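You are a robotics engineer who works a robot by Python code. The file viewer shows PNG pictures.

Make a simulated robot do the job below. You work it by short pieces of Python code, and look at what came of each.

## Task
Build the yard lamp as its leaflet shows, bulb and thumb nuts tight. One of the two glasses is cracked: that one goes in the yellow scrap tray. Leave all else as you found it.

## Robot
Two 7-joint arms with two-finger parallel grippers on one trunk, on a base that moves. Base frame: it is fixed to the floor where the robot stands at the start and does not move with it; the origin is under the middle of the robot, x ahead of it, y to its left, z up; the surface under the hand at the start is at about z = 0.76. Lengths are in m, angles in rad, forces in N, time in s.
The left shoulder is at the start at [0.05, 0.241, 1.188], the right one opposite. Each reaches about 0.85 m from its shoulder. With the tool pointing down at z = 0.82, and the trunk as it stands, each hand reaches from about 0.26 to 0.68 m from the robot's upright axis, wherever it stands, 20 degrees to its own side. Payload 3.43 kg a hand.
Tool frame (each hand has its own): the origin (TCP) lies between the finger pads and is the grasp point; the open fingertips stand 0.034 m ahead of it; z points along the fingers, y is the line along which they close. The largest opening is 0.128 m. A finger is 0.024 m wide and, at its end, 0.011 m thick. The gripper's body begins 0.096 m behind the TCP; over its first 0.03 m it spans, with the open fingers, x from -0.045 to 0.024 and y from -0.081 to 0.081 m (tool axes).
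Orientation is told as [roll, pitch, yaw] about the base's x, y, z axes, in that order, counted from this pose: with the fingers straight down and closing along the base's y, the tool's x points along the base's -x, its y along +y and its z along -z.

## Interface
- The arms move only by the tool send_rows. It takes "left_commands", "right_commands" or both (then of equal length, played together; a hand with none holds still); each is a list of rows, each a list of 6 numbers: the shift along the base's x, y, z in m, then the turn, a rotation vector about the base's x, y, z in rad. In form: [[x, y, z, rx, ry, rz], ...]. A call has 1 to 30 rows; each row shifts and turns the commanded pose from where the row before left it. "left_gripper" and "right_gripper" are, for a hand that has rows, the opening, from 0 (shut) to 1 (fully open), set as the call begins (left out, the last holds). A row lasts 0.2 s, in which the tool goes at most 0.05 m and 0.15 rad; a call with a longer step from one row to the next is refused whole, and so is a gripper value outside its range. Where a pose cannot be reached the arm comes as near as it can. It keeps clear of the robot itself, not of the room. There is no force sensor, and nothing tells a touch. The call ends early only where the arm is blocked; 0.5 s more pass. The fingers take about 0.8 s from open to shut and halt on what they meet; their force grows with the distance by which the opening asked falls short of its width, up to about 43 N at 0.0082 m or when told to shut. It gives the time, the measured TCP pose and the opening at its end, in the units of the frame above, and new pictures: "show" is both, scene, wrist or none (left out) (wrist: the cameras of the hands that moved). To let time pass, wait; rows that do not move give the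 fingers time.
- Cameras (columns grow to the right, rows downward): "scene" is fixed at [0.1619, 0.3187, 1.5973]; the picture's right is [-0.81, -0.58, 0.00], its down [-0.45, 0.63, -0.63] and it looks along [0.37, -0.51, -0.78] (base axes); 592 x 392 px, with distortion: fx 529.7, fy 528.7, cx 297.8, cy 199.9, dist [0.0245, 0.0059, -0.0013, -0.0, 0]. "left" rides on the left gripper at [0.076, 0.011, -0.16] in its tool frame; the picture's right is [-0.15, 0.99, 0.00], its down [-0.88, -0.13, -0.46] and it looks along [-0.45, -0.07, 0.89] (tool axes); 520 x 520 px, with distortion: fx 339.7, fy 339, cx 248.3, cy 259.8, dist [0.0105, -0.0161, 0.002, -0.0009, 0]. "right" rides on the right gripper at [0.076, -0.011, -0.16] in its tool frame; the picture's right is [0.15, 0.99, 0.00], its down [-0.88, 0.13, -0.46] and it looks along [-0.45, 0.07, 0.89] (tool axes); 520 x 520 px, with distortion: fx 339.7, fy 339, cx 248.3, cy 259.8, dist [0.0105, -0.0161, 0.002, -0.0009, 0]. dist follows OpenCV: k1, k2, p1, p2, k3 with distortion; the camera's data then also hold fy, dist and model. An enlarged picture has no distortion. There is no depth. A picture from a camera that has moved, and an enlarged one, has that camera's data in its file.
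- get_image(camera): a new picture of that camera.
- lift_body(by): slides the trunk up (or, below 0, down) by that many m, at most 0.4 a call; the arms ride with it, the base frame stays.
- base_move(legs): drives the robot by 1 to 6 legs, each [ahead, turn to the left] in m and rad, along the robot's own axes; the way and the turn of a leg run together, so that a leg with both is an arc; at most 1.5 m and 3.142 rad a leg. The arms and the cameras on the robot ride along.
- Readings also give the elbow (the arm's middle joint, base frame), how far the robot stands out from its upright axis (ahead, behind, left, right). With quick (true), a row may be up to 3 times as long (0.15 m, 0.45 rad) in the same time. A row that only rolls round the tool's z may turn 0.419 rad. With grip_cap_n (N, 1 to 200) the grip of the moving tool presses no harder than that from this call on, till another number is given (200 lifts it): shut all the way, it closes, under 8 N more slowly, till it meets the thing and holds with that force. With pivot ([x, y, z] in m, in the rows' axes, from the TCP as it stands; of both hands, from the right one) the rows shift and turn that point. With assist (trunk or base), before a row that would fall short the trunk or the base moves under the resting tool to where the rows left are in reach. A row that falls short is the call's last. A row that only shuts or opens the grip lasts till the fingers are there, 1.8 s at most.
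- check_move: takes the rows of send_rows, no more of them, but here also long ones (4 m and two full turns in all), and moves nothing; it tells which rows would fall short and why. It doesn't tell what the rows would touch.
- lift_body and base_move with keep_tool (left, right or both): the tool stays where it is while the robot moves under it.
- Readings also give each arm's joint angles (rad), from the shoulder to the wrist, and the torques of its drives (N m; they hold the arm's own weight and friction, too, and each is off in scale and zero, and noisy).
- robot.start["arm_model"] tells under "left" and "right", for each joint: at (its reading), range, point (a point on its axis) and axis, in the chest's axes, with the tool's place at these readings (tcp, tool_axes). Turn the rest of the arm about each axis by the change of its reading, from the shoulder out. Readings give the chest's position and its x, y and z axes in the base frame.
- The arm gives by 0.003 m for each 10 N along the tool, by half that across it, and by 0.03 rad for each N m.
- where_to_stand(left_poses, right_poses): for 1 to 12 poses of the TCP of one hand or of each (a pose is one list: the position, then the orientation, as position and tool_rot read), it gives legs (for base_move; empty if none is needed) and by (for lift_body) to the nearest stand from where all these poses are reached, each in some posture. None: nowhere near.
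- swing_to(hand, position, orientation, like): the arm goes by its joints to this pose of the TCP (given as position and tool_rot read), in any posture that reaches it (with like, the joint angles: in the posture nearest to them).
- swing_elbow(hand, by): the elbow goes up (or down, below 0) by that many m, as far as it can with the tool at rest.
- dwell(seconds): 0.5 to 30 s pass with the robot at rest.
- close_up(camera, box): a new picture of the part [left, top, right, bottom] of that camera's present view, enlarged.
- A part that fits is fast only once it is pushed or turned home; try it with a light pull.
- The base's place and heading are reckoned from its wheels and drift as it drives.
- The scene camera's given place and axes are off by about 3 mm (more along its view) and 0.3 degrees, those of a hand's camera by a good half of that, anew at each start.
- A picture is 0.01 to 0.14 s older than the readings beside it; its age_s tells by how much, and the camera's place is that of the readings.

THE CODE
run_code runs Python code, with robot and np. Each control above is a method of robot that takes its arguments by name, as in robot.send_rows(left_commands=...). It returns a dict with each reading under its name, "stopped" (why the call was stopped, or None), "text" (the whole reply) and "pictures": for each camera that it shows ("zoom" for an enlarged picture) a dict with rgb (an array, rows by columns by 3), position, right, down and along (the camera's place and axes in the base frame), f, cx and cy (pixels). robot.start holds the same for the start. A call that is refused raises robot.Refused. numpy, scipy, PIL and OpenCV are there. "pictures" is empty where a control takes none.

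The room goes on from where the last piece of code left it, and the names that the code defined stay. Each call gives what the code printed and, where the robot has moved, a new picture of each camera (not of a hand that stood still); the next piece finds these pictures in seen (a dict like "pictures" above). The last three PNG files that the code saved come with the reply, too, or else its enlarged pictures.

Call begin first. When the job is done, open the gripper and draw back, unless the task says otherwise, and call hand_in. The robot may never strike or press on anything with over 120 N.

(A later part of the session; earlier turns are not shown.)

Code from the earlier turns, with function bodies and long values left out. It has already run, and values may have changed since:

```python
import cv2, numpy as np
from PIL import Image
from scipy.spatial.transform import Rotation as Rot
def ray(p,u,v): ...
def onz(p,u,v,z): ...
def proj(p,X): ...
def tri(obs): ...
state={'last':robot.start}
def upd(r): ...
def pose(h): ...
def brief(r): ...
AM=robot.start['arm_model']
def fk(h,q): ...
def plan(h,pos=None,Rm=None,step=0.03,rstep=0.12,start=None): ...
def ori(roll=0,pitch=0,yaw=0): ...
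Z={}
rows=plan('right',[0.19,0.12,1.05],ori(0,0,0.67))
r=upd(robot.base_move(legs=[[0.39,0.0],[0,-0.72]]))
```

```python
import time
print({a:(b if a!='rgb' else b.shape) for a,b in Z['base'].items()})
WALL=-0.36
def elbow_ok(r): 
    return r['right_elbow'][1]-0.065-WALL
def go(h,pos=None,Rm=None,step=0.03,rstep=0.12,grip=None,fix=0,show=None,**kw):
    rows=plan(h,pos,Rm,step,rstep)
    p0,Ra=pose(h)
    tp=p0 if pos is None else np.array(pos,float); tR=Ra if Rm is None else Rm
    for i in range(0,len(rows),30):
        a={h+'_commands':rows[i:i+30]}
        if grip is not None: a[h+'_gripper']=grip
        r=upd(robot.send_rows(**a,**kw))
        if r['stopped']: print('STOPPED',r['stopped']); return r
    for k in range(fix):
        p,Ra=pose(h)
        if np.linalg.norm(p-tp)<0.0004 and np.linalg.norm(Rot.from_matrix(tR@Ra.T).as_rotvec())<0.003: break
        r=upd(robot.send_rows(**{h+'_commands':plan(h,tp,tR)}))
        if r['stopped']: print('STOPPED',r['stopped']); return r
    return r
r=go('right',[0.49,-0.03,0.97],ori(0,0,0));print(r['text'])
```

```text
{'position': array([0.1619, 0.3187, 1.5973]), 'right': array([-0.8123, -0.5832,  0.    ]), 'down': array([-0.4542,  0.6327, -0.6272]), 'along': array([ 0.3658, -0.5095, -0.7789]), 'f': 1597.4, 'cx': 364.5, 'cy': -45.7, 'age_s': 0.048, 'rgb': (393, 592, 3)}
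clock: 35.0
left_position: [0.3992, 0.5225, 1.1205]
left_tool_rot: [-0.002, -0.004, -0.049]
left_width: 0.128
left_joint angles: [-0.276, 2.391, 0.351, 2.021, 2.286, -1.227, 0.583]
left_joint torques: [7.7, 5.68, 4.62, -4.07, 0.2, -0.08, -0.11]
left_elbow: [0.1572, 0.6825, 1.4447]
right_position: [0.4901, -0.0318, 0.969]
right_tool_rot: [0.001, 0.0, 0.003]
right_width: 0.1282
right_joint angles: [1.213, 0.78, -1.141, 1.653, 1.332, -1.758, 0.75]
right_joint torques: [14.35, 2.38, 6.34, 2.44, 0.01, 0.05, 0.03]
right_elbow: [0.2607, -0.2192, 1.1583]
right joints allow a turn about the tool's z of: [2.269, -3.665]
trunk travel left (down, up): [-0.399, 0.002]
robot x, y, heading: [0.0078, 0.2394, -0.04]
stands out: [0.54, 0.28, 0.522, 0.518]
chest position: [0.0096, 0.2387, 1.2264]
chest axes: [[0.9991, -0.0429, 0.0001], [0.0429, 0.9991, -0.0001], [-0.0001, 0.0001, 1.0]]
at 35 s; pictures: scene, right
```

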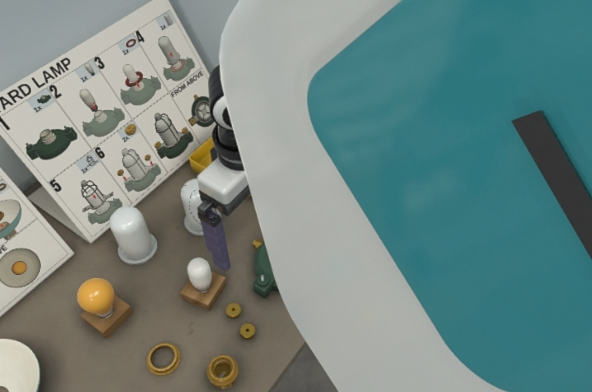

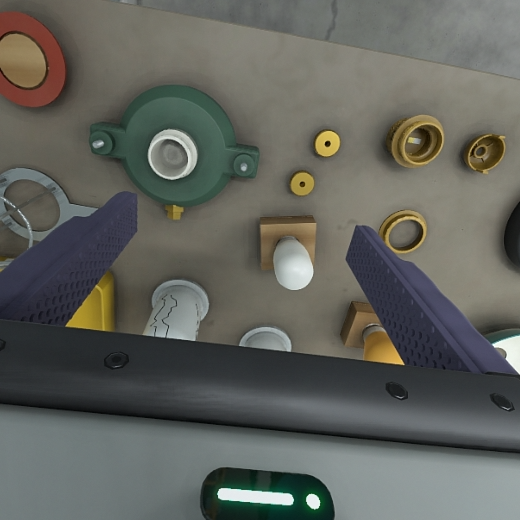

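```python
def getpic(cam):
    r=robot.get_image(camera=cam); return r['pictures'][cam]
def zoom(cam,X,half=40,p=None):
    p=getpic(cam) if p is None else p
    u,v=proj(p,X)[0]; H,W=p['rgb'].shape[:2]
    u=np.clip(u,half,W-half);v=np.clip(v,half,H-half)
    return robot.close_up(camera=cam,box=[int(u-half),int(v-half),int(u+half),int(v+half)])['pictures']['zoom']
def save(name,img): Image.fromarray(np.ascontiguousarray(img)).save(name)
def mosaic(imgs,cols=3,size=None):
    ims=[cv2.resize(i,(size,size),interpolation=cv2.INTER_AREA) if size else i for i in imgs]
    while len(ims)%cols: ims.append(np.zeros_like(ims[0]))
    return np.vstack([np.hstack(ims[i:i+cols]) for i in range(0,len(ims),cols)])
p=seen['right']
nutA=onz(p,302,184,0.778);nutB=onz(p,327,143,0.778);sock=onz(p,172,155,0.825);print(nutA,nutB,sock)
CAL=[]
def calview():
    p=getpic('right'); d={'pose':pose('right'),'full':p,'q':state['last']['right_joint angles']}
    d['A']=zoom('right',nutA,45,p); d['B']=zoom('right',nutB,45,p); d['S']=zoom('right',sock,70,p)
    CAL.append(d)
calview()
for pos,yaw in [([0.49,0.0,0.93],0.0),([0.48,0.0,0.93],-0.8),([0.47,0.0,0.93],-1.57)]:
    r=go('right',pos,ori(0,0,yaw),rstep=0.14);brief(r);print(elbow_ok(r));calview()
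save('m.png',mosaic([d[k]['rgb'] for d in CAL for k in 'ABS'],3,340))
```

```text
[0.4955 0.0268 0.778 ] [0.4518 0.0423 0.778 ] [ 0.4763 -0.0994  0.825 ]
left: [0.3993 0.5225 1.1205] rot [ 0.    -0.004 -0.049] w 0.128 | right: [0.4891 0.0018 0.9308] rot [-0.001 -0.001  0.   ] w 0.1282 |  t 35.7 stopped None
0.09389999999999998
left: [0.3993 0.5225 1.1205] rot [-0.002 -0.004 -0.049] w 0.128 | right: [ 0.4807 -0.0001  0.9304] rot [ 0.    -0.004 -0.81 ] w 0.1282 |  t 37.3 stopped None
0.09079999999999999
left: [0.3993 0.5225 1.1204] rot [-0.002 -0.004 -0.049] w 0.128 | right: [0.4712 0.0012 0.9299] rot [ 0.     0.003 -1.565] w 0.1282 |  t 38.8 stopped None
0.09309999999999996
at 39 s; pictures: scene, right, m.png
```

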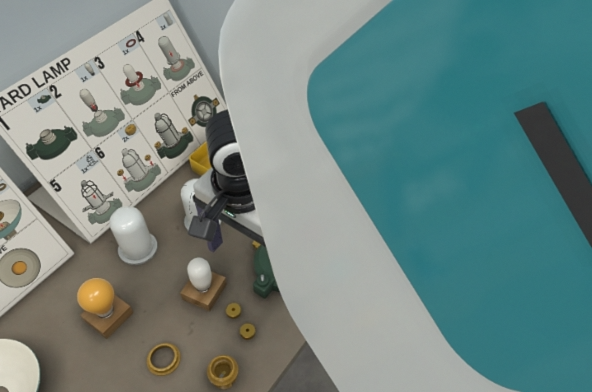

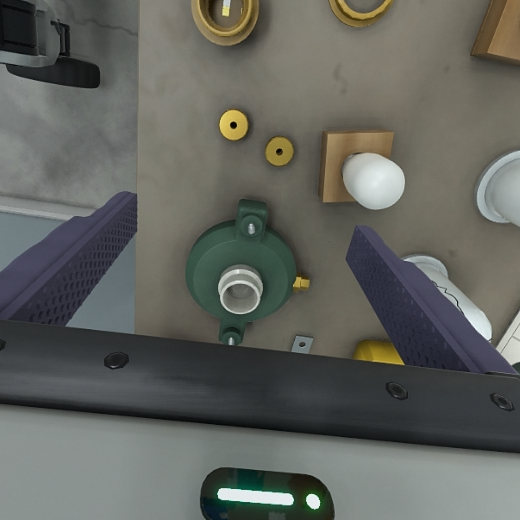

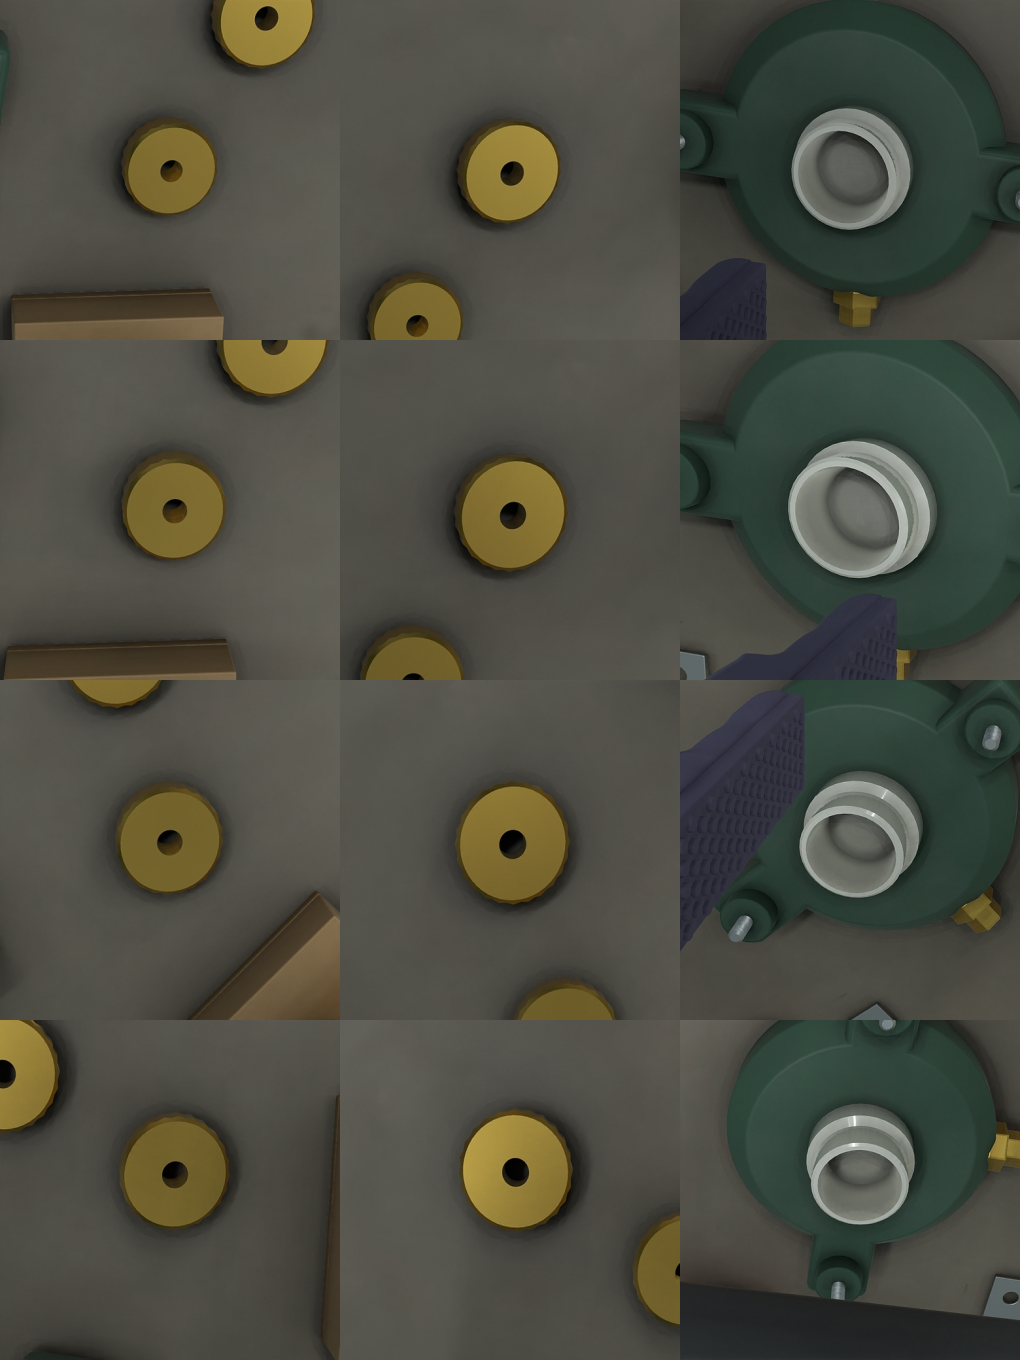

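```python
for pos,rpy in [([0.47,-0.02,0.95],(0,0,-2.1)),([0.47,0.04,0.88],(0,0,-1.57)),([0.46,0.04,0.88],(0,0,0)),([0.47,0.0,0.93],(0,0,0.8)),([0.48,-0.06,0.93],(0,0,1.57)),([0.47,-0.02,0.93],(0,0,2.4)),([0.46,-0.01,0.93],(0,0,3.14)),([0.46,-0.01,1.0],(0,0,3.5))]:
    r=go('right',pos,ori(*rpy),rstep=0.14);brief(r);print(elbow_ok(r));calview()
    if r['stopped']:break
save('m.png',mosaic([d[k]['rgb'] for d in CAL[4:] for k in 'ABS'],6,200))
```

```text
left: [0.3993 0.5224 1.1205] rot [-0.002 -0.004 -0.049] w 0.128 | right: [ 0.4695 -0.0207  0.9499] rot [ 0.     0.006 -2.105] w 0.1282 |  t 39.9 stopped None
0.08289999999999997
left: [0.3994 0.5225 1.1205] rot [ 0.    -0.004 -0.049] w 0.128 | right: [0.4699 0.0404 0.882 ] rot [-0.002 -0.009 -1.562] w 0.1282 |  t 41.2 stopped None
0.11829999999999999
left: [0.3993 0.5225 1.1205] rot [-0.002 -0.004 -0.049] w 0.128 | right: [0.4599 0.039  0.8772] rot [-0.001  0.003 -0.003] w 0.1282 |  t 44.0 stopped None
0.10309999999999997
left: [0.3994 0.5225 1.1204] rot [-0.002 -0.004 -0.049] w 0.128 | right: [0.4701 0.0019 0.9306] rot [0.005 0.004 0.805] w 0.1282 |  t 45.7 stopped None
0.07999999999999996
left: [0.3994 0.5225 1.1206] rot [-0.002 -0.004 -0.049] w 0.128 | right: [ 0.4804 -0.0622  0.9291] rot [ 0.001 -0.005  1.572] w 0.1282 |  t 47.4 stopped None
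0.0514
left: [0.3994 0.5225 1.1205] rot [ 0.    -0.004 -0.049] w 0.128 | right: [ 0.4696 -0.0208  0.9304] rot [-0.001 -0.002  2.396] w 0.1282 |  t 49.1 stopped None
0.06309999999999999
left: [0.3993 0.5225 1.1205] rot [-0.002 -0.004 -0.049] w 0.128 | right: [ 0.4606 -0.0082  0.9299] rot [-0.003  0.005 -3.139] w 0.1282 |  t 50.7 stopped None
0.06540000000000001
left: [0.3992 0.5223 1.1203] rot [ 0.    -0.004 -0.049] w 0.128 | right: [ 0.4601 -0.0096  1.0007] rot [-0.001  0.001 -2.788] w 0.1282 |  t 51.8 stopped None
0.061999999999999944
at 52 s; pictures: scene, right, m.png
```

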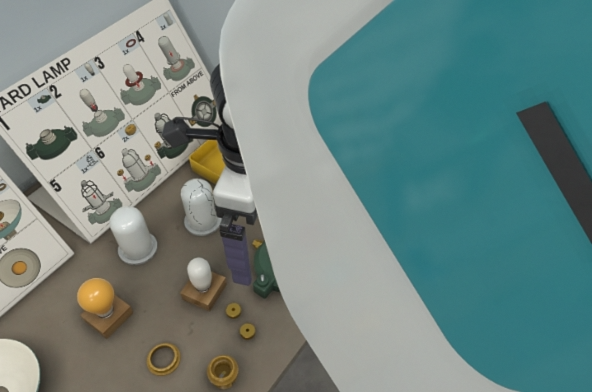

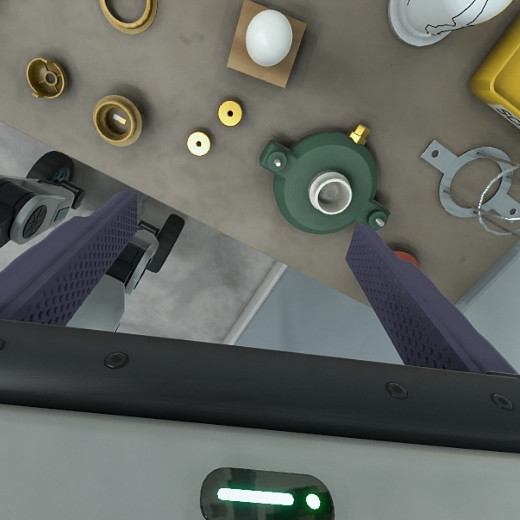

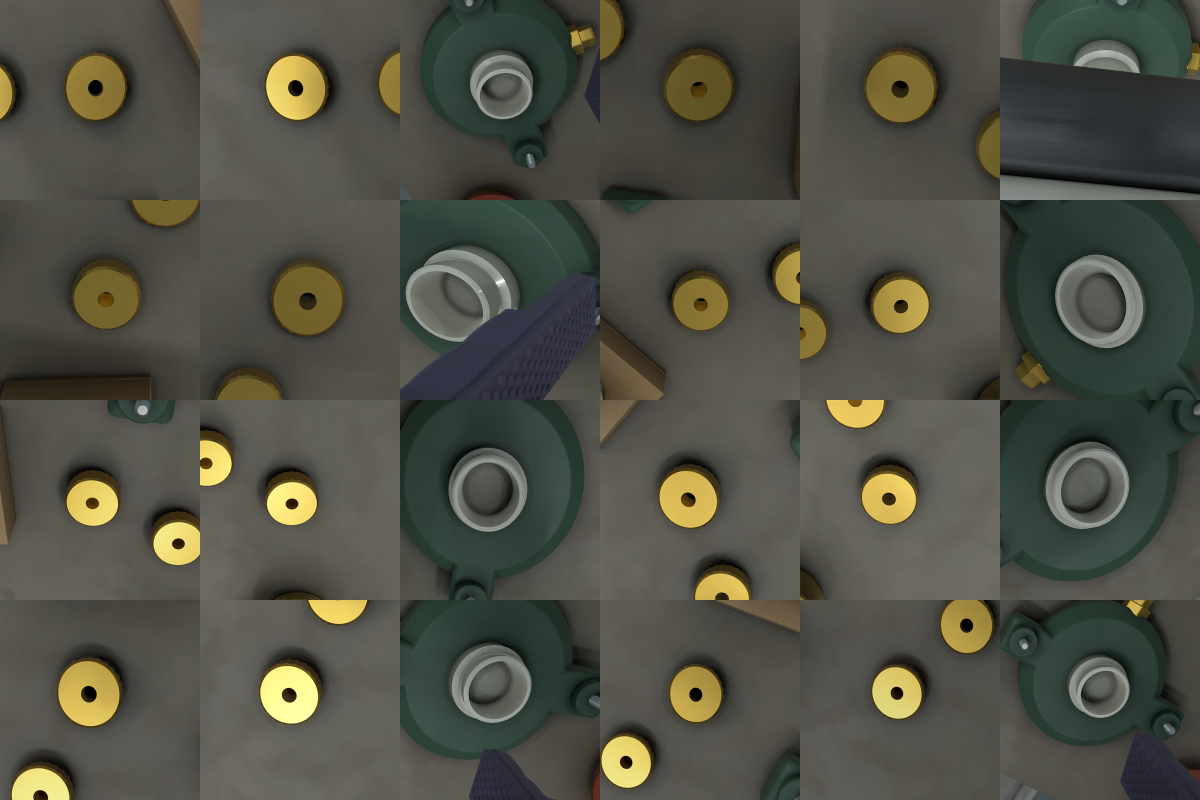

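```python
from scipy.ndimage import map_coordinates, gaussian_filter1d
from scipy.optimize import least_squares
def gray(p): return p['rgb'].astype(float).mean(2)
def circ3(c,r,n=72,a0=0,a1=2*np.pi):
    t=np.linspace(a0,a1,n,endpoint=False); return np.array(c)+r*np.stack([np.cos(t),np.sin(t),0*t],1)
def fitcirc(p,c,r,pol,d=0.0015,img=None,n=72,it=3,fixr=False,mask=None,sig=1.5):
    # pol=+1: brighter outward
    g=gray(p) if img is None else img
    c=np.array(c,float)
    for k in range(it):
        t=np.linspace(0,2*np.pi,n,endpoint=False); rr=np.linspace(r-d,r+d,61)
        X=c+rr[None,:,None]*np.stack([np.cos(t),np.sin(t),0*t],1)[:,None,:]
        uv=proj(p,X.reshape(-1,3))
        pr=map_coordinates(g,[uv[:,1],uv[:,0]],order=1,mode='nearest').reshape(n,-1)
        gr=gaussian_filter1d(pr,sig,axis=1,order=1)*pol
        j=gr[:,2:-2].argmax(1)+2; w=gr[np.arange(n),j]
        ok=w>0.25*np.median(w)
        if mask is not None: ok&=mask(t)
        pts=X[np.arange(n),j][ok][:,:2]
        f=lambda x:np.linalg.norm(pts-x[:2],axis=1)-(r if fixr else x[2])
        s=least_squares(f,[c[0],c[1],r],loss='cauchy',f_scale=0.00012)
        c[:2]=s.x[:2]
        if not fixr: r=s.x[2]
        res=np.median(np.abs(f(s.x)))
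        d=max(d*0.6,0.0006)
    return c,r,res
def nut_init(p,X):
    im=p['rgb'].astype(float); m=((im[...,0]-im[...,2])>35).astype(np.uint8)
    n,lab,st,cen=cv2.connectedComponentsWithStats(m)
    uv=proj(p,X)[0]
    c=[(np.linalg.norm(cen[i]-uv),i) for i in range(1,n) if st[i,4]>3000]
    i=min(c)[1]; mm=(lab==i); g=im[...,0]
    th=0.82*np.percentile(g[mm],70); m2=(mm&(g>th)).astype(np.uint8)
    m2=cv2.morphologyEx(m2,cv2.MORPH_OPEN,np.ones((5,5),np.uint8))
    cs=max(cv2.findContours(m2,cv2.RETR_EXTERNAL,cv2.CHAIN_APPROX_NONE)[0],key=cv2.contourArea)
    (u,v),_,_=cv2.fitEllipse(cs)
    return onz(p,u,v,X[2])
OBS=[]
for i,d in enumerate(CAL):
    for k,X in (('A',nutA),('B',nutB)):
        p=d[k];c=nut_init(p,X)
        c,rr,res=fitcirc(p,c,0.0102,-1,0.0012,img=p['rgb'][...,0].astype(float))
        OBS.append((i,k,p,proj(p,c)[0]));print(i,k,c*1000,round(rr*1000,2),round(res*1000,3))
```

```text
0 A [495.3067  27.473  778.    ] 10.51 0.327
0 B [452.9625  42.6481 778.    ] 10.12 0.216
1 A [495.7817  27.2043 778.    ] 10.14 0.24
1 B [451.7241  42.4993 778.    ] 10.04 0.22
2 A [493.9691  27.7308 778.    ] 10.53 0.248
2 B [450.5846  43.3961 778.    ] 10.07 0.244
3 A [494.7949  30.8262 778.    ] 10.16 0.184
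3 B [451.2317  47.3586 778.    ] 10.59 0.191
4 A [495.323   32.1181 778.    ] 9.98 0.184
4 B [450.9375  48.6589 778.    ] 10.61 0.18
5 A [493.4397  32.3333 778.    ] 10.43 0.198
5 B [450.8862  46.5364 778.    ] 10.23 0.254
6 A [494.2684  28.5285 778.    ] 10.1 0.251
6 B [451.6155  44.3678 778.    ] 10.03 0.238
7 A [496.2282  27.392  778.    ] 10.52 0.256
7 B [452.9037  43.306  778.    ] 9.68 0.227
8 A [499.1682  28.1501 778.    ] 11.92 0.019
8 B [456.1849  43.912  778.    ] 11.87 0.026
9 A [499.196   30.4789 778.    ] 10.12 0.248
9 B [456.4725  45.188  778.    ] 10.86 0.166
10 A [497.0708  31.5774 778.    ] 11.87 0.024
10 B [454.7758  47.8648 778.    ] 11.09 0.268
11 A [498.5159  29.9654 778.    ] 10.68 0.261
11 B [454.074   46.1374 778.    ] 11.86 0.029
at 52 s; pictures: none, as the robot has not moved
```

```python
OBS=[]
for i,d in enumerate(CAL):
    for k,X in (('A',nutA),('B',nutB)):
        p=d[k];c=nut_init(p,X)
        c,rr,res=fitcirc(p,c,0.0118,-1,0.0008,img=p['rgb'][...,0].astype(float))
        OBS.append((i,k,p,proj(p,c)[0]));print(i,k,c*1000,round(rr*1000,2),round(res*1000,3))
    p=d['S']
    if i in (5,6): continue
    best=None
    for dx in (-0.003,0,0.003):
        for dy in (-0.003,0,0.003):
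            c,rr,res=fitcirc(p,sock+[dx,dy,0],0.0158,-1,0.0025,it=4)
            if best is None or res<best[2]:best=(c,rr,res)
    c,rr,res=best;print(i,'S',c*1000,round(rr*1000,2),round(res*1000,3));d['Sfit']=best
ims=[]
for d in CAL:
    if 'Sfit' in d:
        im=d['S']['rgb'].copy()
        for u,v in proj(d['S'],circ3(d['Sfit'][0],d['Sfit'][1],36)): cv2.circle(im,(int(round(u)),int(round(v))),2,(255,0,0),-1)
        ims.append(im[110:410,110:410])
save('m.png',mosaic(ims,4))
```

```text
0 A [495.6507  27.2329 778.    ] 11.94 0.02
0 B [452.5043  42.9617 778.    ] 11.93 0.02
0 S [ 479.0893 -101.4212  825.    ] 18.7 0.032
1 A [495.3572  27.1497 778.    ] 11.89 0.018
1 B [452.3539  42.9007 778.    ] 11.91 0.02
1 S [ 479.0321 -100.6913  825.    ] 18.63 0.03
2 A [493.5752  27.5354 778.    ] 11.92 0.02
2 B [450.5187  43.3572 778.    ] 11.92 0.019
2 S [476.9252 -99.7133 825.    ] 18.61 0.026
3 A [495.2323  30.586  778.    ] 11.9 0.02
3 B [452.304   46.3746 778.    ] 11.91 0.02
3 S [479.0622 -95.8186 825.    ] 18.55 0.041
4 A [495.1907  31.8646 778.    ] 11.92 0.02
4 B [452.0764  47.6661 778.    ] 11.95 0.019
4 S [479.5136 -95.5712 825.    ] 18.63 0.036
5 A [493.8658  30.5909 778.    ] 11.89 0.017
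5 B [450.826   46.2439 778.    ] 11.9 0.016
6 A [494.7316  28.5037 778.    ] 11.9 0.019
6 B [451.692   44.1749 778.    ] 11.9 0.019
7 A [496.4329  28.0154 778.    ] 11.95 0.02
7 B [453.2219  43.7824 778.    ] 11.95 0.019
7 S [ 480.6377 -100.7451  825.    ] 18.26 0.119
8 A [499.1669  28.146  778.    ] 11.92 0.021
8 B [456.1157  43.9254 778.    ] 11.92 0.022
8 S [ 482.7667 -100.7757  825.    ] 18.13 0.107
9 A [499.0267  30.5545 778.    ] 11.95 0.019
9 B [455.849   46.2702 778.    ] 11.95 0.021
9 S [483.6402 -98.4541 825.    ] 18.63 0.025
10 A [497.0214  31.5819 778.    ] 11.9 0.019
10 B [454.0574  47.3078 778.    ] 11.91 0.02
10 S [482.0557 -95.8264 825.    ] 18.53 0.038
11 A [497.2027  30.3084 778.    ] 11.97 0.02
11 B [453.939   46.1377 778.    ] 11.97 0.02
11 S [482.0077 -97.9827 825.    ] 18.71 0.037
at 52 s; pictures: m.png
```

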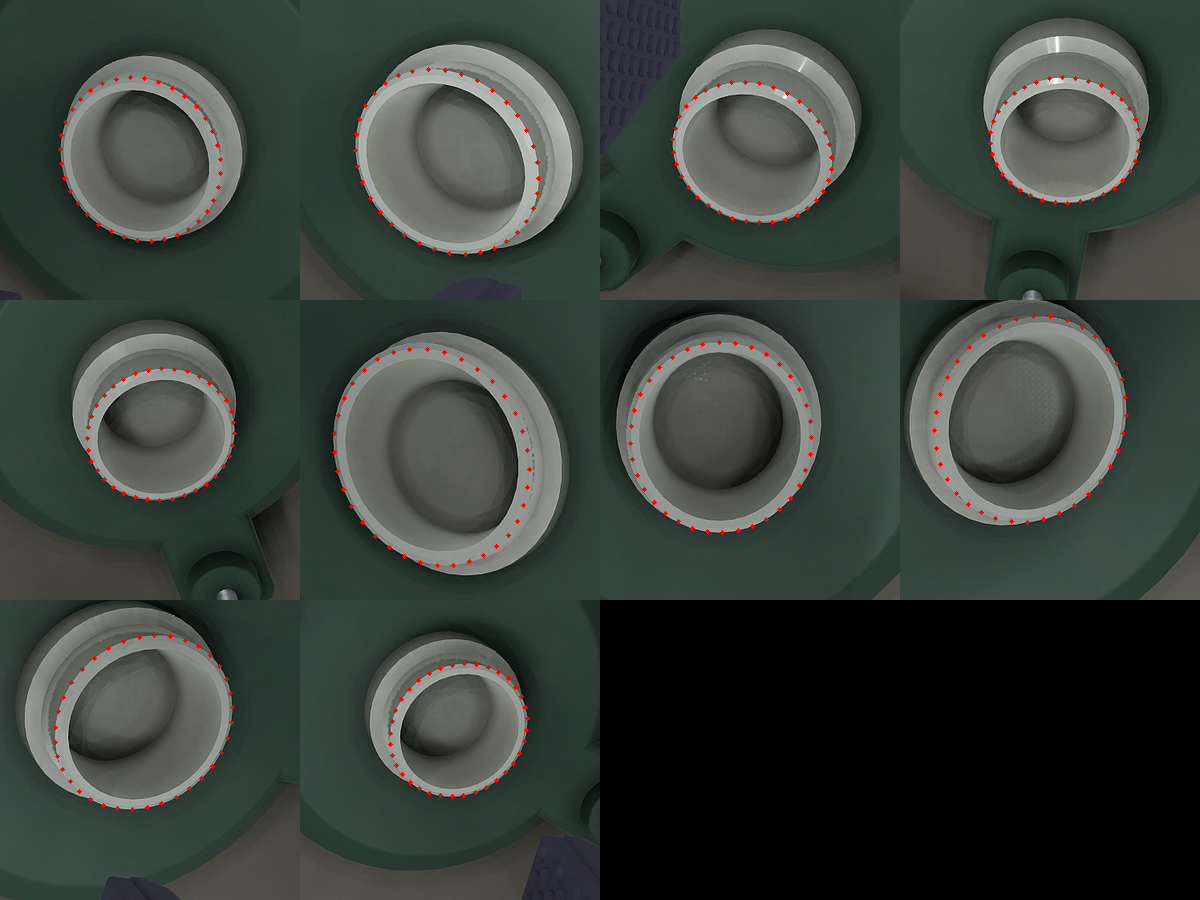

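```python
def camcorr(p,x):
    M=np.array([p['right'],p['down'],p['along']]).T
    U,_,Vt=np.linalg.svd(M);M=U@Vt
    q=dict(p);q['position']=np.array(p['position'])+M@x[:3];M2=M@Rot.from_rotvec(x[3:6]).as_matrix()
    q['right'],q['down'],q['along']=M2.T;return q
OB=[]
for i,d in enumerate(CAL):
    for k,X in (('A',nutA),('B',nutB)):
        p=d[k];c=nut_init(p,X);c,rr,res=fitcirc(p,c,0.0118,-1,0.0008,img=p['rgb'][...,0].astype(float))
        OB.append((i,k,p,proj(p,c)[0],rr/np.linalg.norm(c-p['position'])))
    if 'Sfit' in d and d['Sfit'][2]<5e-5:
        c,rr,_=d['Sfit'];p=d['S'];OB.append((i,'S',p,proj(p,c)[0],rr/np.linalg.norm(c-p['position'])))
def resid(x,pr=True):
    pts={'A':x[6:9],'B':x[9:12],'S':x[12:15]};rad={'A':x[15],'B':x[15],'S':x[16]};out=[]
    for i,k,p,uv,ang in OB:
        q=camcorr(p,x[:6]);o,dd=ray(q,*uv);v=pts[k]-o
        e=v-dd*(v@dd);out+=list(e*1000);out.append((rad[k]/ang-np.linalg.norm(v))*1000*0.5)
    if pr: out+=list(x[:3]/0.002*0.4)+list(x[3:6]/0.003*0.4)
    return np.array(out)
s=least_squares(resid,np.r_[np.zeros(6),nutA,nutB,sock,0.0119,0.0185],x_scale=1e-3)
print(s.x[:6]*1000,s.x[6:15].reshape(3,3),s.x[15:])
e=resid(s.x,False).reshape(-1,4)
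for o,ee in zip(OB,e): print(o[0],o[1],np.round(ee,2))
print(e.std(0))
```

```text
[ 2.1254  0.7393 -0.6269 -0.9179  0.1596 -4.1454] [[ 0.4965  0.0298  0.7763]
 [ 0.453   0.0455  0.7764]
 [ 0.4812 -0.1009  0.8196]] [0.012 0.019]
0 A [ 0.01  0.12  0.03 -0.06]
0 B [0.04 0.19 0.05 0.14]
0 S [ 0.02 -0.13  0.03 -0.4 ]
1 A [0.15 0.34 0.08 0.37]
1 B [0.09 0.35 0.07 0.25]
1 S [-0.17  0.04 -0.05 -0.25]
2 A [0.7  1.31 0.09 0.09]
2 B [0.69 1.22 0.05 0.16]
2 S [ 0.84  1.08 -0.41  0.03]
3 A [-0.85 -0.13 -0.08  0.42]
3 B [-1.03 -0.16  0.04  0.25]
3 S [-0.76 -0.43  0.23  0.29]
4 A [ 0.1  -0.69  0.04  0.11]
4 B [ 0.09 -0.74 -0.01 -0.24]
4 S [ 0.28 -0.63  0.31 -0.16]
5 A [ 0.21  0.26 -0.06  0.21]
5 B [ 0.22  0.3  -0.09  0.16]
6 A [ 0.18 -0.87  0.08 -0.09]
6 B [ 0.29 -0.82  0.03  0.1 ]
7 A [ 0.69 -0.71 -0.05 -0.38]
7 B [ 0.84 -0.64 -0.14 -0.19]
8 A [-0.46 -0.23 -0.13  0.08]
8 B [-0.51 -0.22 -0.07  0.07]
9 A [-0.45 -0.51 -0.1  -0.36]
9 B [-0.38 -0.47 -0.07 -0.34]
9 S [-0.01 -0.38  0.05 -0.17]
10 A [ 0.33 -0.22 -0.06  0.35]
10 B [ 0.18 -0.19 -0.08  0.26]
10 S [ 0.36 -0.72  0.2   0.53]
11 A [-0.55  1.2   0.06 -0.54]
11 B [-0.42  1.14  0.14 -0.51]
11 S [-0.66  1.12 -0.32  0.12]
[0.4878 0.6647 0.1378 0.2794]
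at 52 s; pictures: none, as the robot has not moved
```

```python
CORR={'right':s.x[:6].copy(),'left':np.zeros(6)}
nutA,nutB,sock=s.x[6:9].copy(),s.x[9:12].copy(),s.x[12:15].copy()
def getpic(cam):
    p=robot.get_image(camera=cam)['pictures'][cam]
    return camcorr(p,CORR[cam]) if cam in CORR else p
def zoom(cam,X,half=40,p=None):
    p=getpic(cam) if p is None else p
    u,v=proj(p,X)[0]; H,W=p['rgb'].shape[:2]
    u=np.clip(u,half,W-half);v=np.clip(v,half,H-half)
    z=robot.close_up(camera=cam,box=[int(u-half),int(v-half),int(u+half),int(v+half)])['pictures']['zoom']
    return camcorr(z,CORR[cam]) if cam in CORR else z
def spin(h,dyaw,rstep=0.3,dz=0,**kw):
    n=int(np.ceil(abs(dyaw)/rstep))
    rows=[[0,0,dz/n,0,0,dyaw/n]]*n
    for i in range(0,n,30):
        r=upd(robot.send_rows(**{h+'_commands':rows[i:i+30]},**kw))
        if r['stopped']: print('STOPPED',r['stopped']);break
    return r
r=spin('right',-3.5,0.14);brief(r)
bulb=np.array([0.565,0.03,0.82])
r=go('right',[0.47,0.02,0.90],ori(0,-0.55,0));brief(r);print(elbow_ok(r))
V1=getpic('right');B1=zoom('right',bulb,75,V1);S1=zoom('right',sock-[0,0,0.02],110,V1)
save('a.png',B1['rgb']);save('b.png',S1['rgb'])
```

```text
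left: [0.3994 0.5225 1.1205] rot [-0.002 -0.004 -0.049] w 0.128 | right: [ 0.4603 -0.0094  1.0005] rot [ 0.003 -0.003 -0.006] w 0.1282 |  t 57.1 stopped None
left: [0.3993 0.5224 1.1206] rot [-0.002 -0.004 -0.049] w 0.128 | right: [0.468  0.0183 0.9004] rot [-0.003 -0.55   0.004] w 0.1282 |  t 58.4 stopped None
0.046099999999999974
at 58 s; pictures: scene, right, a.png, b.png
```

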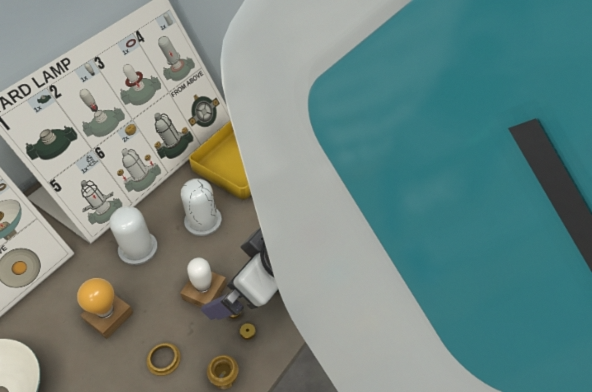

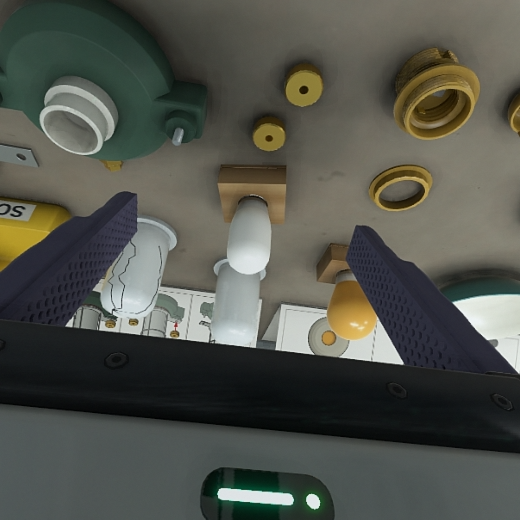

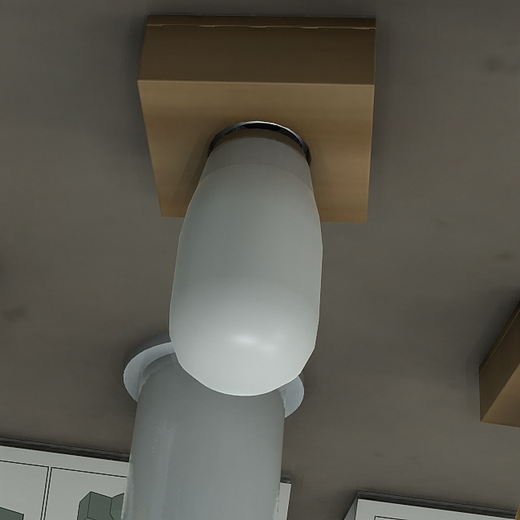

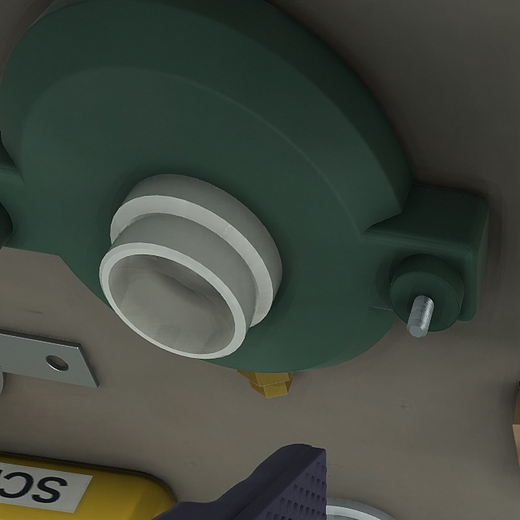

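```python
r=go('right',[0.56,0.03,0.93],ori(0,0,0));brief(r)
V2=getpic('right');B2=zoom('right',bulb,60,V2)
r=go('right',[0.56,0.08,0.93],ori(0,0,-1.57));brief(r)
V3=getpic('right');B3=zoom('right',bulb,60,V3)
save('a.png',np.hstack([B2['rgb'],B3['rgb']]))
```

```text
left: [0.3992 0.5224 1.1205] rot [ 0.    -0.004 -0.049] w 0.128 | right: [0.5607 0.0322 0.9299] rot [0.001 0.002 0.   ] w 0.1282 |  t 59.9 stopped None
left: [0.3993 0.5224 1.1204] rot [ 0.    -0.004 -0.049] w 0.128 | right: [0.5609 0.0784 0.9291] rot [-0.005  0.001 -1.575] w 0.1282 |  t 63.1 stopped None
at 63 s; pictures: scene, right, a.png
```

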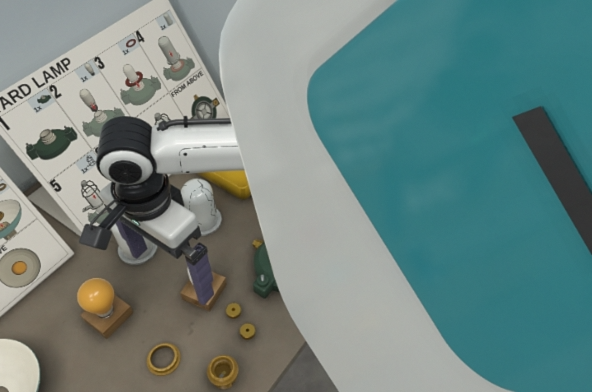

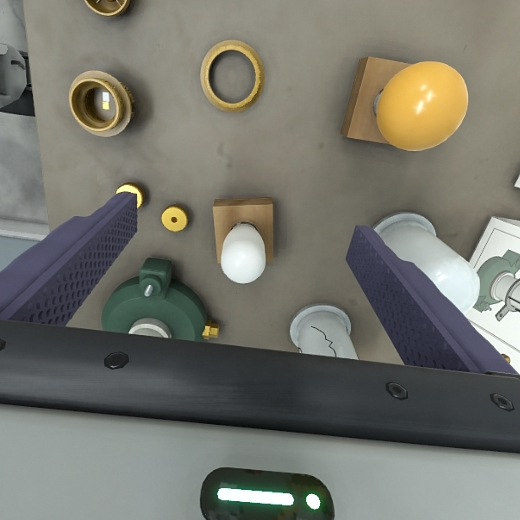

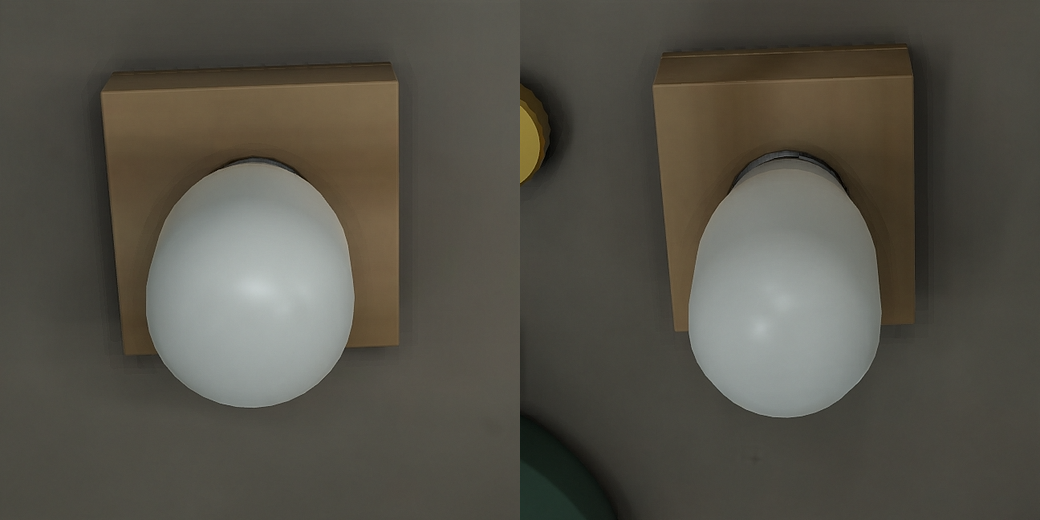

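```python
def rays(p,uv):
    uv=np.array(uv,float);x=(uv[:,0]-p['cx'])/p['f'];y=(uv[:,1]-p['cy'])/p.get('fy',p['f'])
    d=x[:,None]*p['right']+y[:,None]*p['down']+p['along'];return np.array(p['position']),d/np.linalg.norm(d,axis=1)[:,None]
def capdist(o,d,xy,z0,z1):
    # distance of rays to vertical segment
    zs=np.linspace(z0,z1,80);P=np.c_[np.tile(xy,(80,1)),zs]-o
    t=d@P.T; D=np.sqrt(np.maximum((P**2).sum(1)[None]-t**2,0));return D.min(1),zs[D.argmin(1)]
def whitemask(p,seed,th=85):
    im=cv2.GaussianBlur(p['rgb'],(0,0),1).astype(float)
    m=((im[...,2]>th)&(im[...,2]>im[...,0]-8)).astype(np.uint8)
    n,lab=cv2.connectedComponents(m);m=(lab==lab[seed[1],seed[0]]).astype(np.uint8)
    return max(cv2.findContours(m,cv2.RETR_EXTERNAL,cv2.CHAIN_APPROX_NONE)[0],key=cv2.contourArea)[:,0,:]
c2=whitemask(B2,(250,300),100);c2=c2[c2[:,1]>260][::4]
c3=whitemask(B3,(265,330),100);c3=c3[c3[:,1]>270][::4]
c1=np.array([[176,270],[172,300],[169,325],[174,355],[185,373],[210,390],[243,396],[275,390],[300,374],[315,345],[320,300],[322,260]])
def f(x):
    return np.concatenate([(capdist(*rays(p,c),x[:2],0.80,x[2])[0]-x[3])*w for p,c,w in((B2,c2,1),(B3,c3,1),(B1,c1,2))])*1000
s=least_squares(f,[0.565,0.03,0.835,0.018],x_scale=1e-3);print(s.x,np.abs(f(s.x)).mean())
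bulb=s.x[:3].copy()
cs=[tri([(B2,102,92),(B1,138,81)]),tri([(B2,398,81),(B1,374,85),(B3,654-520,85)]),tri([(B2,399,345),(B3,913-520,76),(B1,367,222)]),tri([(B2,125,354),(B3,914-520,323)])]
for c in cs:print(c)
print(np.mean([c[0] for c in cs],0))
print('bottom corner',tri([(B2,390,62),(B1,376,17),(B3,662-520,52)]))
```

```text
[0.5666 0.0279 0.8399 0.0184] 0.483461874101707
(array([ 0.5459, -0.0068,  0.7825]), [0.0006574219259077621, 0.0006574219259077216])
(array([0.5339, 0.0518, 0.784 ]), [0.0011265205996642544, 0.0006769930955624557, 0.000918864784402501])
(array([0.5888, 0.0622, 0.7841]), [0.0011587566704532343, 0.0010162035647111483, 0.0007597458748540955])
(array([0.5989, 0.0044, 0.7886]), [6.741455635039363e-05, 6.741455635036758e-05])
[0.5669 0.0279 0.7848]
bottom corner (array([0.5336, 0.0517, 0.76  ]), [0.001333891480352424, 0.0007266294321225772, 0.0009298416596236058])
at 63 s; pictures: none, as the robot has not moved
```

```python
r=go('right',[bulb[0],bulb[1],0.93]);
r=spin('right',3.14+1.575,0.2);brief(r)
r=go('right',[bulb[0],bulb[1],0.90],ori(0,0,3.14),grip=0.55,fix=2);brief(r)
r=go('right',[bulb[0],bulb[1],0.836],ori(0,0,3.14),step=0.02,fix=2);print(r['text'])
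p=getpic('right');z=zoom('right',bulb,90,p);save('a.png',z['rgb'])
```

```text
left: [0.3993 0.5225 1.1205] rot [-0.002 -0.004 -0.049] w 0.128 | right: [0.5681 0.0277 0.9308] rot [-0.003  0.001 -3.133] w 0.1282 |  t 69.3 stopped None
left: [0.3992 0.5224 1.1205] rot [-0.002 -0.004 -0.049] w 0.128 | right: [0.5675 0.0268 0.9015] rot [-0.001  0.009 -3.139] w 0.0707 |  t 71.1 stopped None
clock: 73.3
left_position: [0.3994, 0.5225, 1.1204]
left_tool_rot: [-0.002, -0.004, -0.049]
left_width: 0.128
left_joint angles: [-0.269, 2.395, 0.351, 2.016, 2.295, -1.236, 0.578]
left_joint torques: [8.03, 5.31, 4.54, -3.99, 0.18, -0.05, -0.11]
left_elbow: [0.1591, 0.6775, 1.4397]
right_position: [0.5673, 0.027, 0.8365]
right_tool_rot: [-0.002, -0.004, -3.14]
right_width: 0.0707
right_joint angles: [1.258, 0.436, -1.515, 1.098, 1.356, -1.375, -2.51]
right_joint torques: [17.26, 0.57, 5.62, 1.85, 0.1, 0.08, -0.04]
right_elbow: [0.3198, -0.1298, 1.1367]
right joints allow a turn about the tool's z of: [5.585, -0.349]
trunk travel left (down, up): [-0.394, 0.007]
robot x, y, heading: [0.0078, 0.2394, -0.04]
stands out: [0.667, 0.28, 0.521, 0.418]
chest position: [0.0099, 0.2381, 1.2229]
chest axes: [[0.9991, -0.0429, 0.0], [0.0429, 0.9991, -0.0001], [0.0, 0.0001, 1.0]]
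at 73 s; pictures: scene, right, a.png
```

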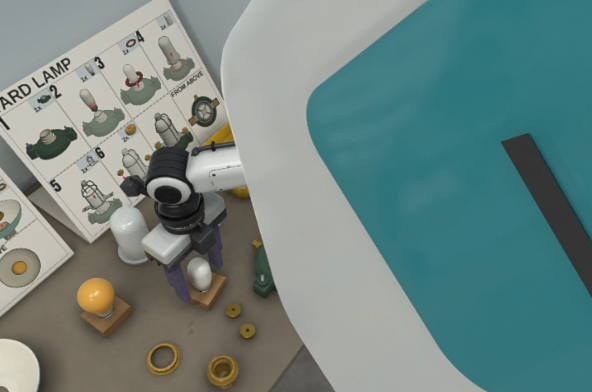

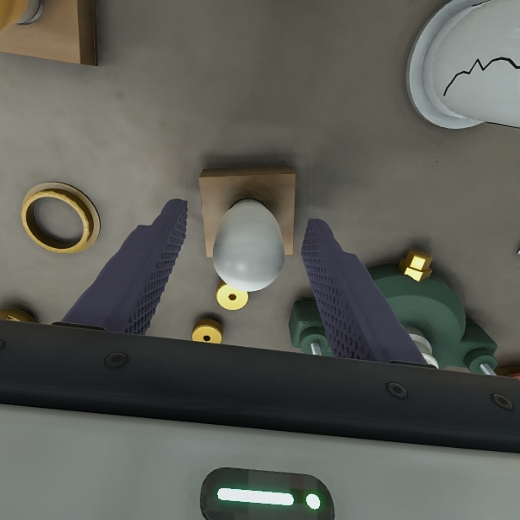

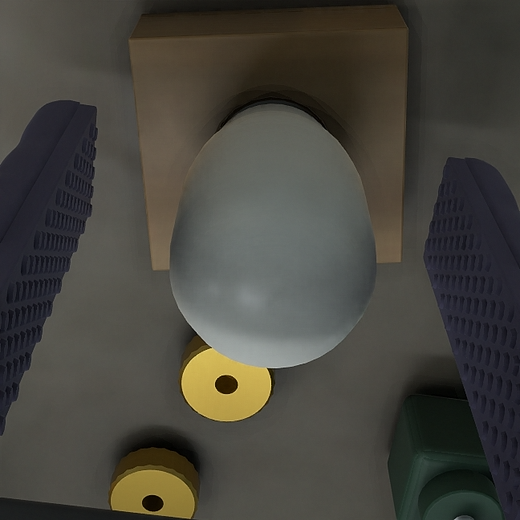

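```python
B4=z
c4=np.array([[170,262],[173,292],[185,324],[206,346],[237,362],[272,368],[305,362],[335,346],[360,321],[373,291],[377,260]])
for zc in (0.838,0.840,0.842):
    f=lambda x:(capdist(*rays(B4,c4),x[:2],0.80,zc)[0]-x[2])*1000
    s=least_squares(f,[0.565,0.03,0.018],x_scale=1e-3);print(zc,s.x,np.abs(f(s.x)).mean())
def f(x):
    return np.concatenate([(capdist(*rays(p,c),x[:2],0.80,x[2])[0]-x[3])*w for p,c,w in((B2,c2,1),(B3,c3,1),(B1,c1,2),(B4,c4,3))])*1000
s=least_squares(f,[0.565,0.03,0.835,0.018],x_scale=1e-3);print(s.x,np.abs(f(s.x)).mean())
print(pose('right')[0])
```

```text
0.838 [0.5652 0.0256 0.0186] 0.14728961101740107
0.84 [0.5662 0.0257 0.0184] 0.14542267767113623
0.842 [0.5672 0.0259 0.0181] 0.14355576036664822
[0.5665 0.0272 0.8399 0.0184] 0.7268007984791283
[0.5673 0.027  0.8365]
at 73 s; pictures: none, as the robot has not moved
```

```python
r=upd(robot.send_rows(right_commands=[[-0.001,-0.0005,0,0,0,0]]));brief(r)
r=upd(robot.send_rows(right_commands=[[0]*6],right_gripper=0.0,grip_cap_n=15));brief(r)
print(r['text'])
B5=zoom('right',bulb,90);gb=pose('right')
r=upd(robot.send_rows(right_commands=[[0,0,0.008,0,0,0]]*4+[[0,0,0.016,0,0,0]]*3));brief(r)
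B6=zoom('right',bulb+[0,0,0.08],90)
save('a.png',np.hstack([B5['rgb'],B6['rgb']]))
```

```text
left: [0.3993 0.5225 1.1205] rot [-0.002 -0.004 -0.049] w 0.128 | right: [0.5667 0.028  0.8363] rot [-0.002 -0.002 -3.139] w 0.0707 |  t 73.7 stopped None
left: [0.3993 0.5225 1.1205] rot [-0.002 -0.004 -0.049] w 0.128 | right: [0.5652 0.0279 0.8365] rot [-0.002 -0.002 -3.14 ] w 0.0351 |  t 76.8 stopped None
clock: 76.8
left_position: [0.3993, 0.5225, 1.1205]
left_tool_rot: [-0.002, -0.004, -0.049]
left_width: 0.128
left_joint angles: [-0.269, 2.395, 0.351, 2.016, 2.295, -1.236, 0.578]
left_joint torques: [8.06, 5.29, 4.52, -4.02, 0.2, -0.05, -0.09]
left_elbow: [0.1591, 0.6775, 1.4397]
right_position: [0.5652, 0.0279, 0.8365]
right_tool_rot: [-0.002, -0.002, -3.14]
right_width: 0.0351
right_joint angles: [1.257, 0.44, -1.515, 1.103, 1.354, -1.374, -2.51]
right_joint torques: [16.6, 0.91, 5.51, 1.99, 0.05, 0.09, 0.0]
right_elbow: [0.3166, -0.1316, 1.1342]
right joints allow a turn about the tool's z of: [5.585, -0.524]
trunk travel left (down, up): [-0.394, 0.007]
robot x, y, heading: [0.0078, 0.2394, -0.04]
stands out: [0.666, 0.28, 0.521, 0.419]
chest position: [0.0098, 0.238, 1.2229]
chest axes: [[0.9991, -0.0429, 0.0], [0.0429, 0.9991, 0.0], [0.0, 0.0, 1.0]]
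left: [0.3992 0.5225 1.1205] rot [-0.002 -0.004 -0.049] w 0.128 | right: [0.566  0.0286 0.9159] rot [-0.002 -0.002 -3.139] w 0.0351 |  t 78.6 stopped None
at 79 s; pictures: scene, right, a.png
```

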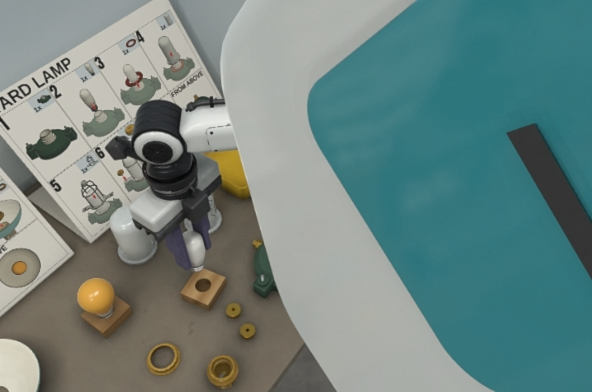

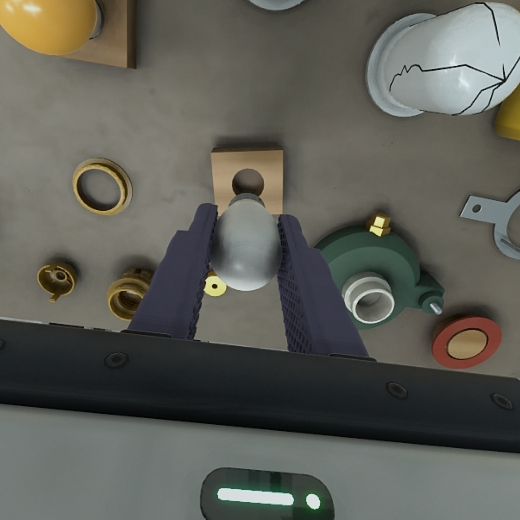

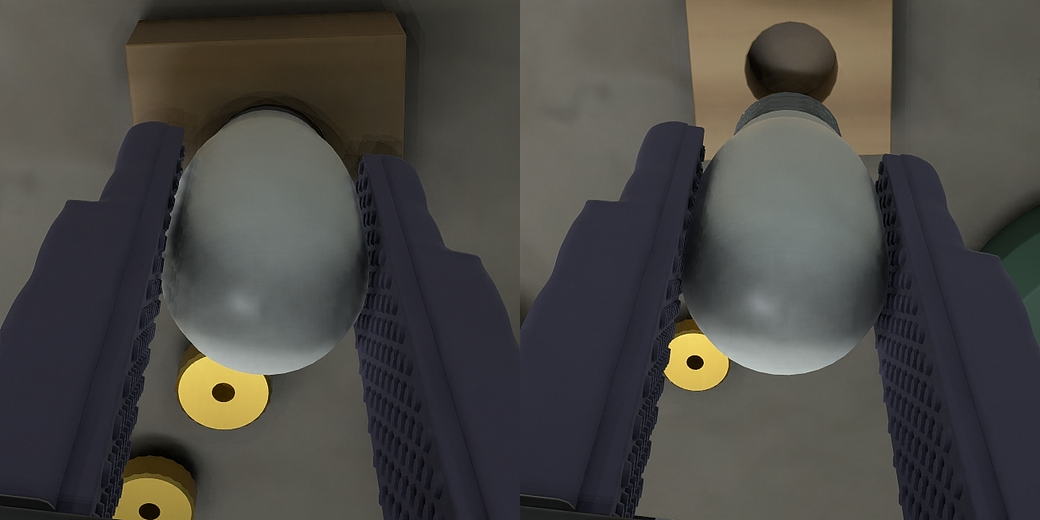

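```python
r=go('right',[sock[0],sock[1],0.925],ori(0,0,3.14),step=0.02);brief(r);print(elbow_ok(r),r['stands out'],r['chest position'])
def chest():
    r=state['last'];return np.array(r['chest position']),np.array(r['chest axes']).T
def fkw(h,q,ch=None):
    c,A=chest() if ch is None else ch
    t,ax,pts=fk(h,q);return A@t+c,A@ax,pts@A.T+c
t,ax,pts=fkw('left',r['left_joint angles']);print(t,r['left_position'],pts[3],r['left_elbow'])
def ik(h,pos,Rm,q0,w=0.01,ch=None):
    lo,hi=np.array(AM[h]['range']).T
    def f(q):
        t,ax,_=fkw(h,q,ch);return np.r_[(t-pos)*10,Rot.from_matrix(ax@Rm.T).as_rotvec()*2,(q-q0)*w]
    s=least_squares(f,np.clip(q0,lo+0.03,hi-0.03),bounds=(lo+0.02,hi-0.02));e=f(s.x)
    return s.x,np.linalg.norm(e[:3])/10,np.linalg.norm(e[3:6])/2
rng=np.random.default_rng(0)
for name,pos,Rm in [('hold',[0.481,-0.028,0.792],ori(0,0.95,1.57)),('pre',[0.481,0.05,0.87],ori(0,0.95,1.57))]:
    print(name)
    for k in range(6):
        lo,hi=np.array(AM['left']['range']).T
        q0=np.array([1.2,0.5,-1,1,rng.uniform(-2.5,2.5),rng.uniform(-1.5,1.5),rng.uniform(-2.5,2.5)])
        q,e1,e2=ik('left',np.array(pos),Rm,q0);print(q,round(e1,4),round(e2,3),fkw('left',q)[2][[3,5]].ravel())
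```

```text
left: [0.3993 0.5224 1.1205] rot [-0.002 -0.004 -0.047] w 0.128 | right: [ 0.4804 -0.0996  0.9259] rot [ 0.001 -0.006  3.137] w 0.0351 |  t 80.6 stopped None
0.037099999999999966 [0.587, 0.28, 0.521, 0.549] [0.0095, 0.2377, 1.2256]
[0.4013 0.522  1.1209] [0.3993, 0.5224, 1.1205] [0.1589 0.6789 1.4437] [0.1561, 0.6809, 1.4407]
hold
[ 1.168  -0.301  -2.2516  0.5847  0.076   0.4763 -1.7462] 0.0 0.0 [0.3281 0.3586 1.0998 0.4811 0.164  0.9292]
[ 0.7556 -0.2995 -0.896   0.5857 -1.7752  0.7888 -1.2899] 0.0 0.0 [0.274  0.3612 1.022  0.4811 0.164  0.9293]
[ 1.0448 -0.2407 -1.8295  0.5846 -0.6244  0.514  -1.4664] 0.0 0.0 [0.3193 0.3731 1.0723 0.4812 0.164  0.9293]
[ 1.2345 -0.3695 -2.5456  0.5847  0.5618  0.5065 -1.9399] 0.0 0.0 [0.3278 0.343  1.1159 0.4811 0.164  0.9292]
[ 0.8308 -0.2565 -1.1609  0.5843  1.6466 -0.702   1.8583] 0.0 0.0 [0.2888 0.3706 1.0325 0.4812 0.164  0.9293]
[ 0.8067 -0.2674 -1.0799  0.585  -1.5838  0.7287 -1.281 ] 0.0 0.0 [0.2843 0.3683 1.0288 0.4811 0.164  0.9293]
pre
[ 1.3365  0.1258 -1.9687  1.2289 -0.6272  0.3362 -1.2231] 0.0 0.0 [0.3699 0.4843 1.1461 0.4812 0.242  1.0072]
[ 0.8927  0.1426 -1.2472  1.2293 -1.6137  0.7523 -0.8412] 0.0 0.0 [0.3156 0.4912 1.0364 0.4812 0.242  1.0073]
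[ 0.79    0.0983 -1.0733  1.2291  1.3818 -0.866   2.2817] 0.0 0.0 [0.2972 0.4796 1.0141 0.4811 0.242  1.0073]
[ 1.3879  0.1017 -2.0567  1.2291  2.7483 -0.3073  1.7571] 0.0 0.0 [0.3734 0.4774 1.16   0.4812 0.242  1.0073]
[ 1.5111  0.0178 -2.2807  1.2289  0.314   0.3013 -1.9012] 0.0 0.0 [0.3779 0.4537 1.1941 0.4812 0.242  1.0072]
[ 1.4704  0.0501 -2.2039  1.2289  0.0668  0.2911 -1.7203] 0.0 0.0 [0.3771 0.4628 1.1827 0.4812 0.242  1.0072]
at 81 s; pictures: scene, right
```

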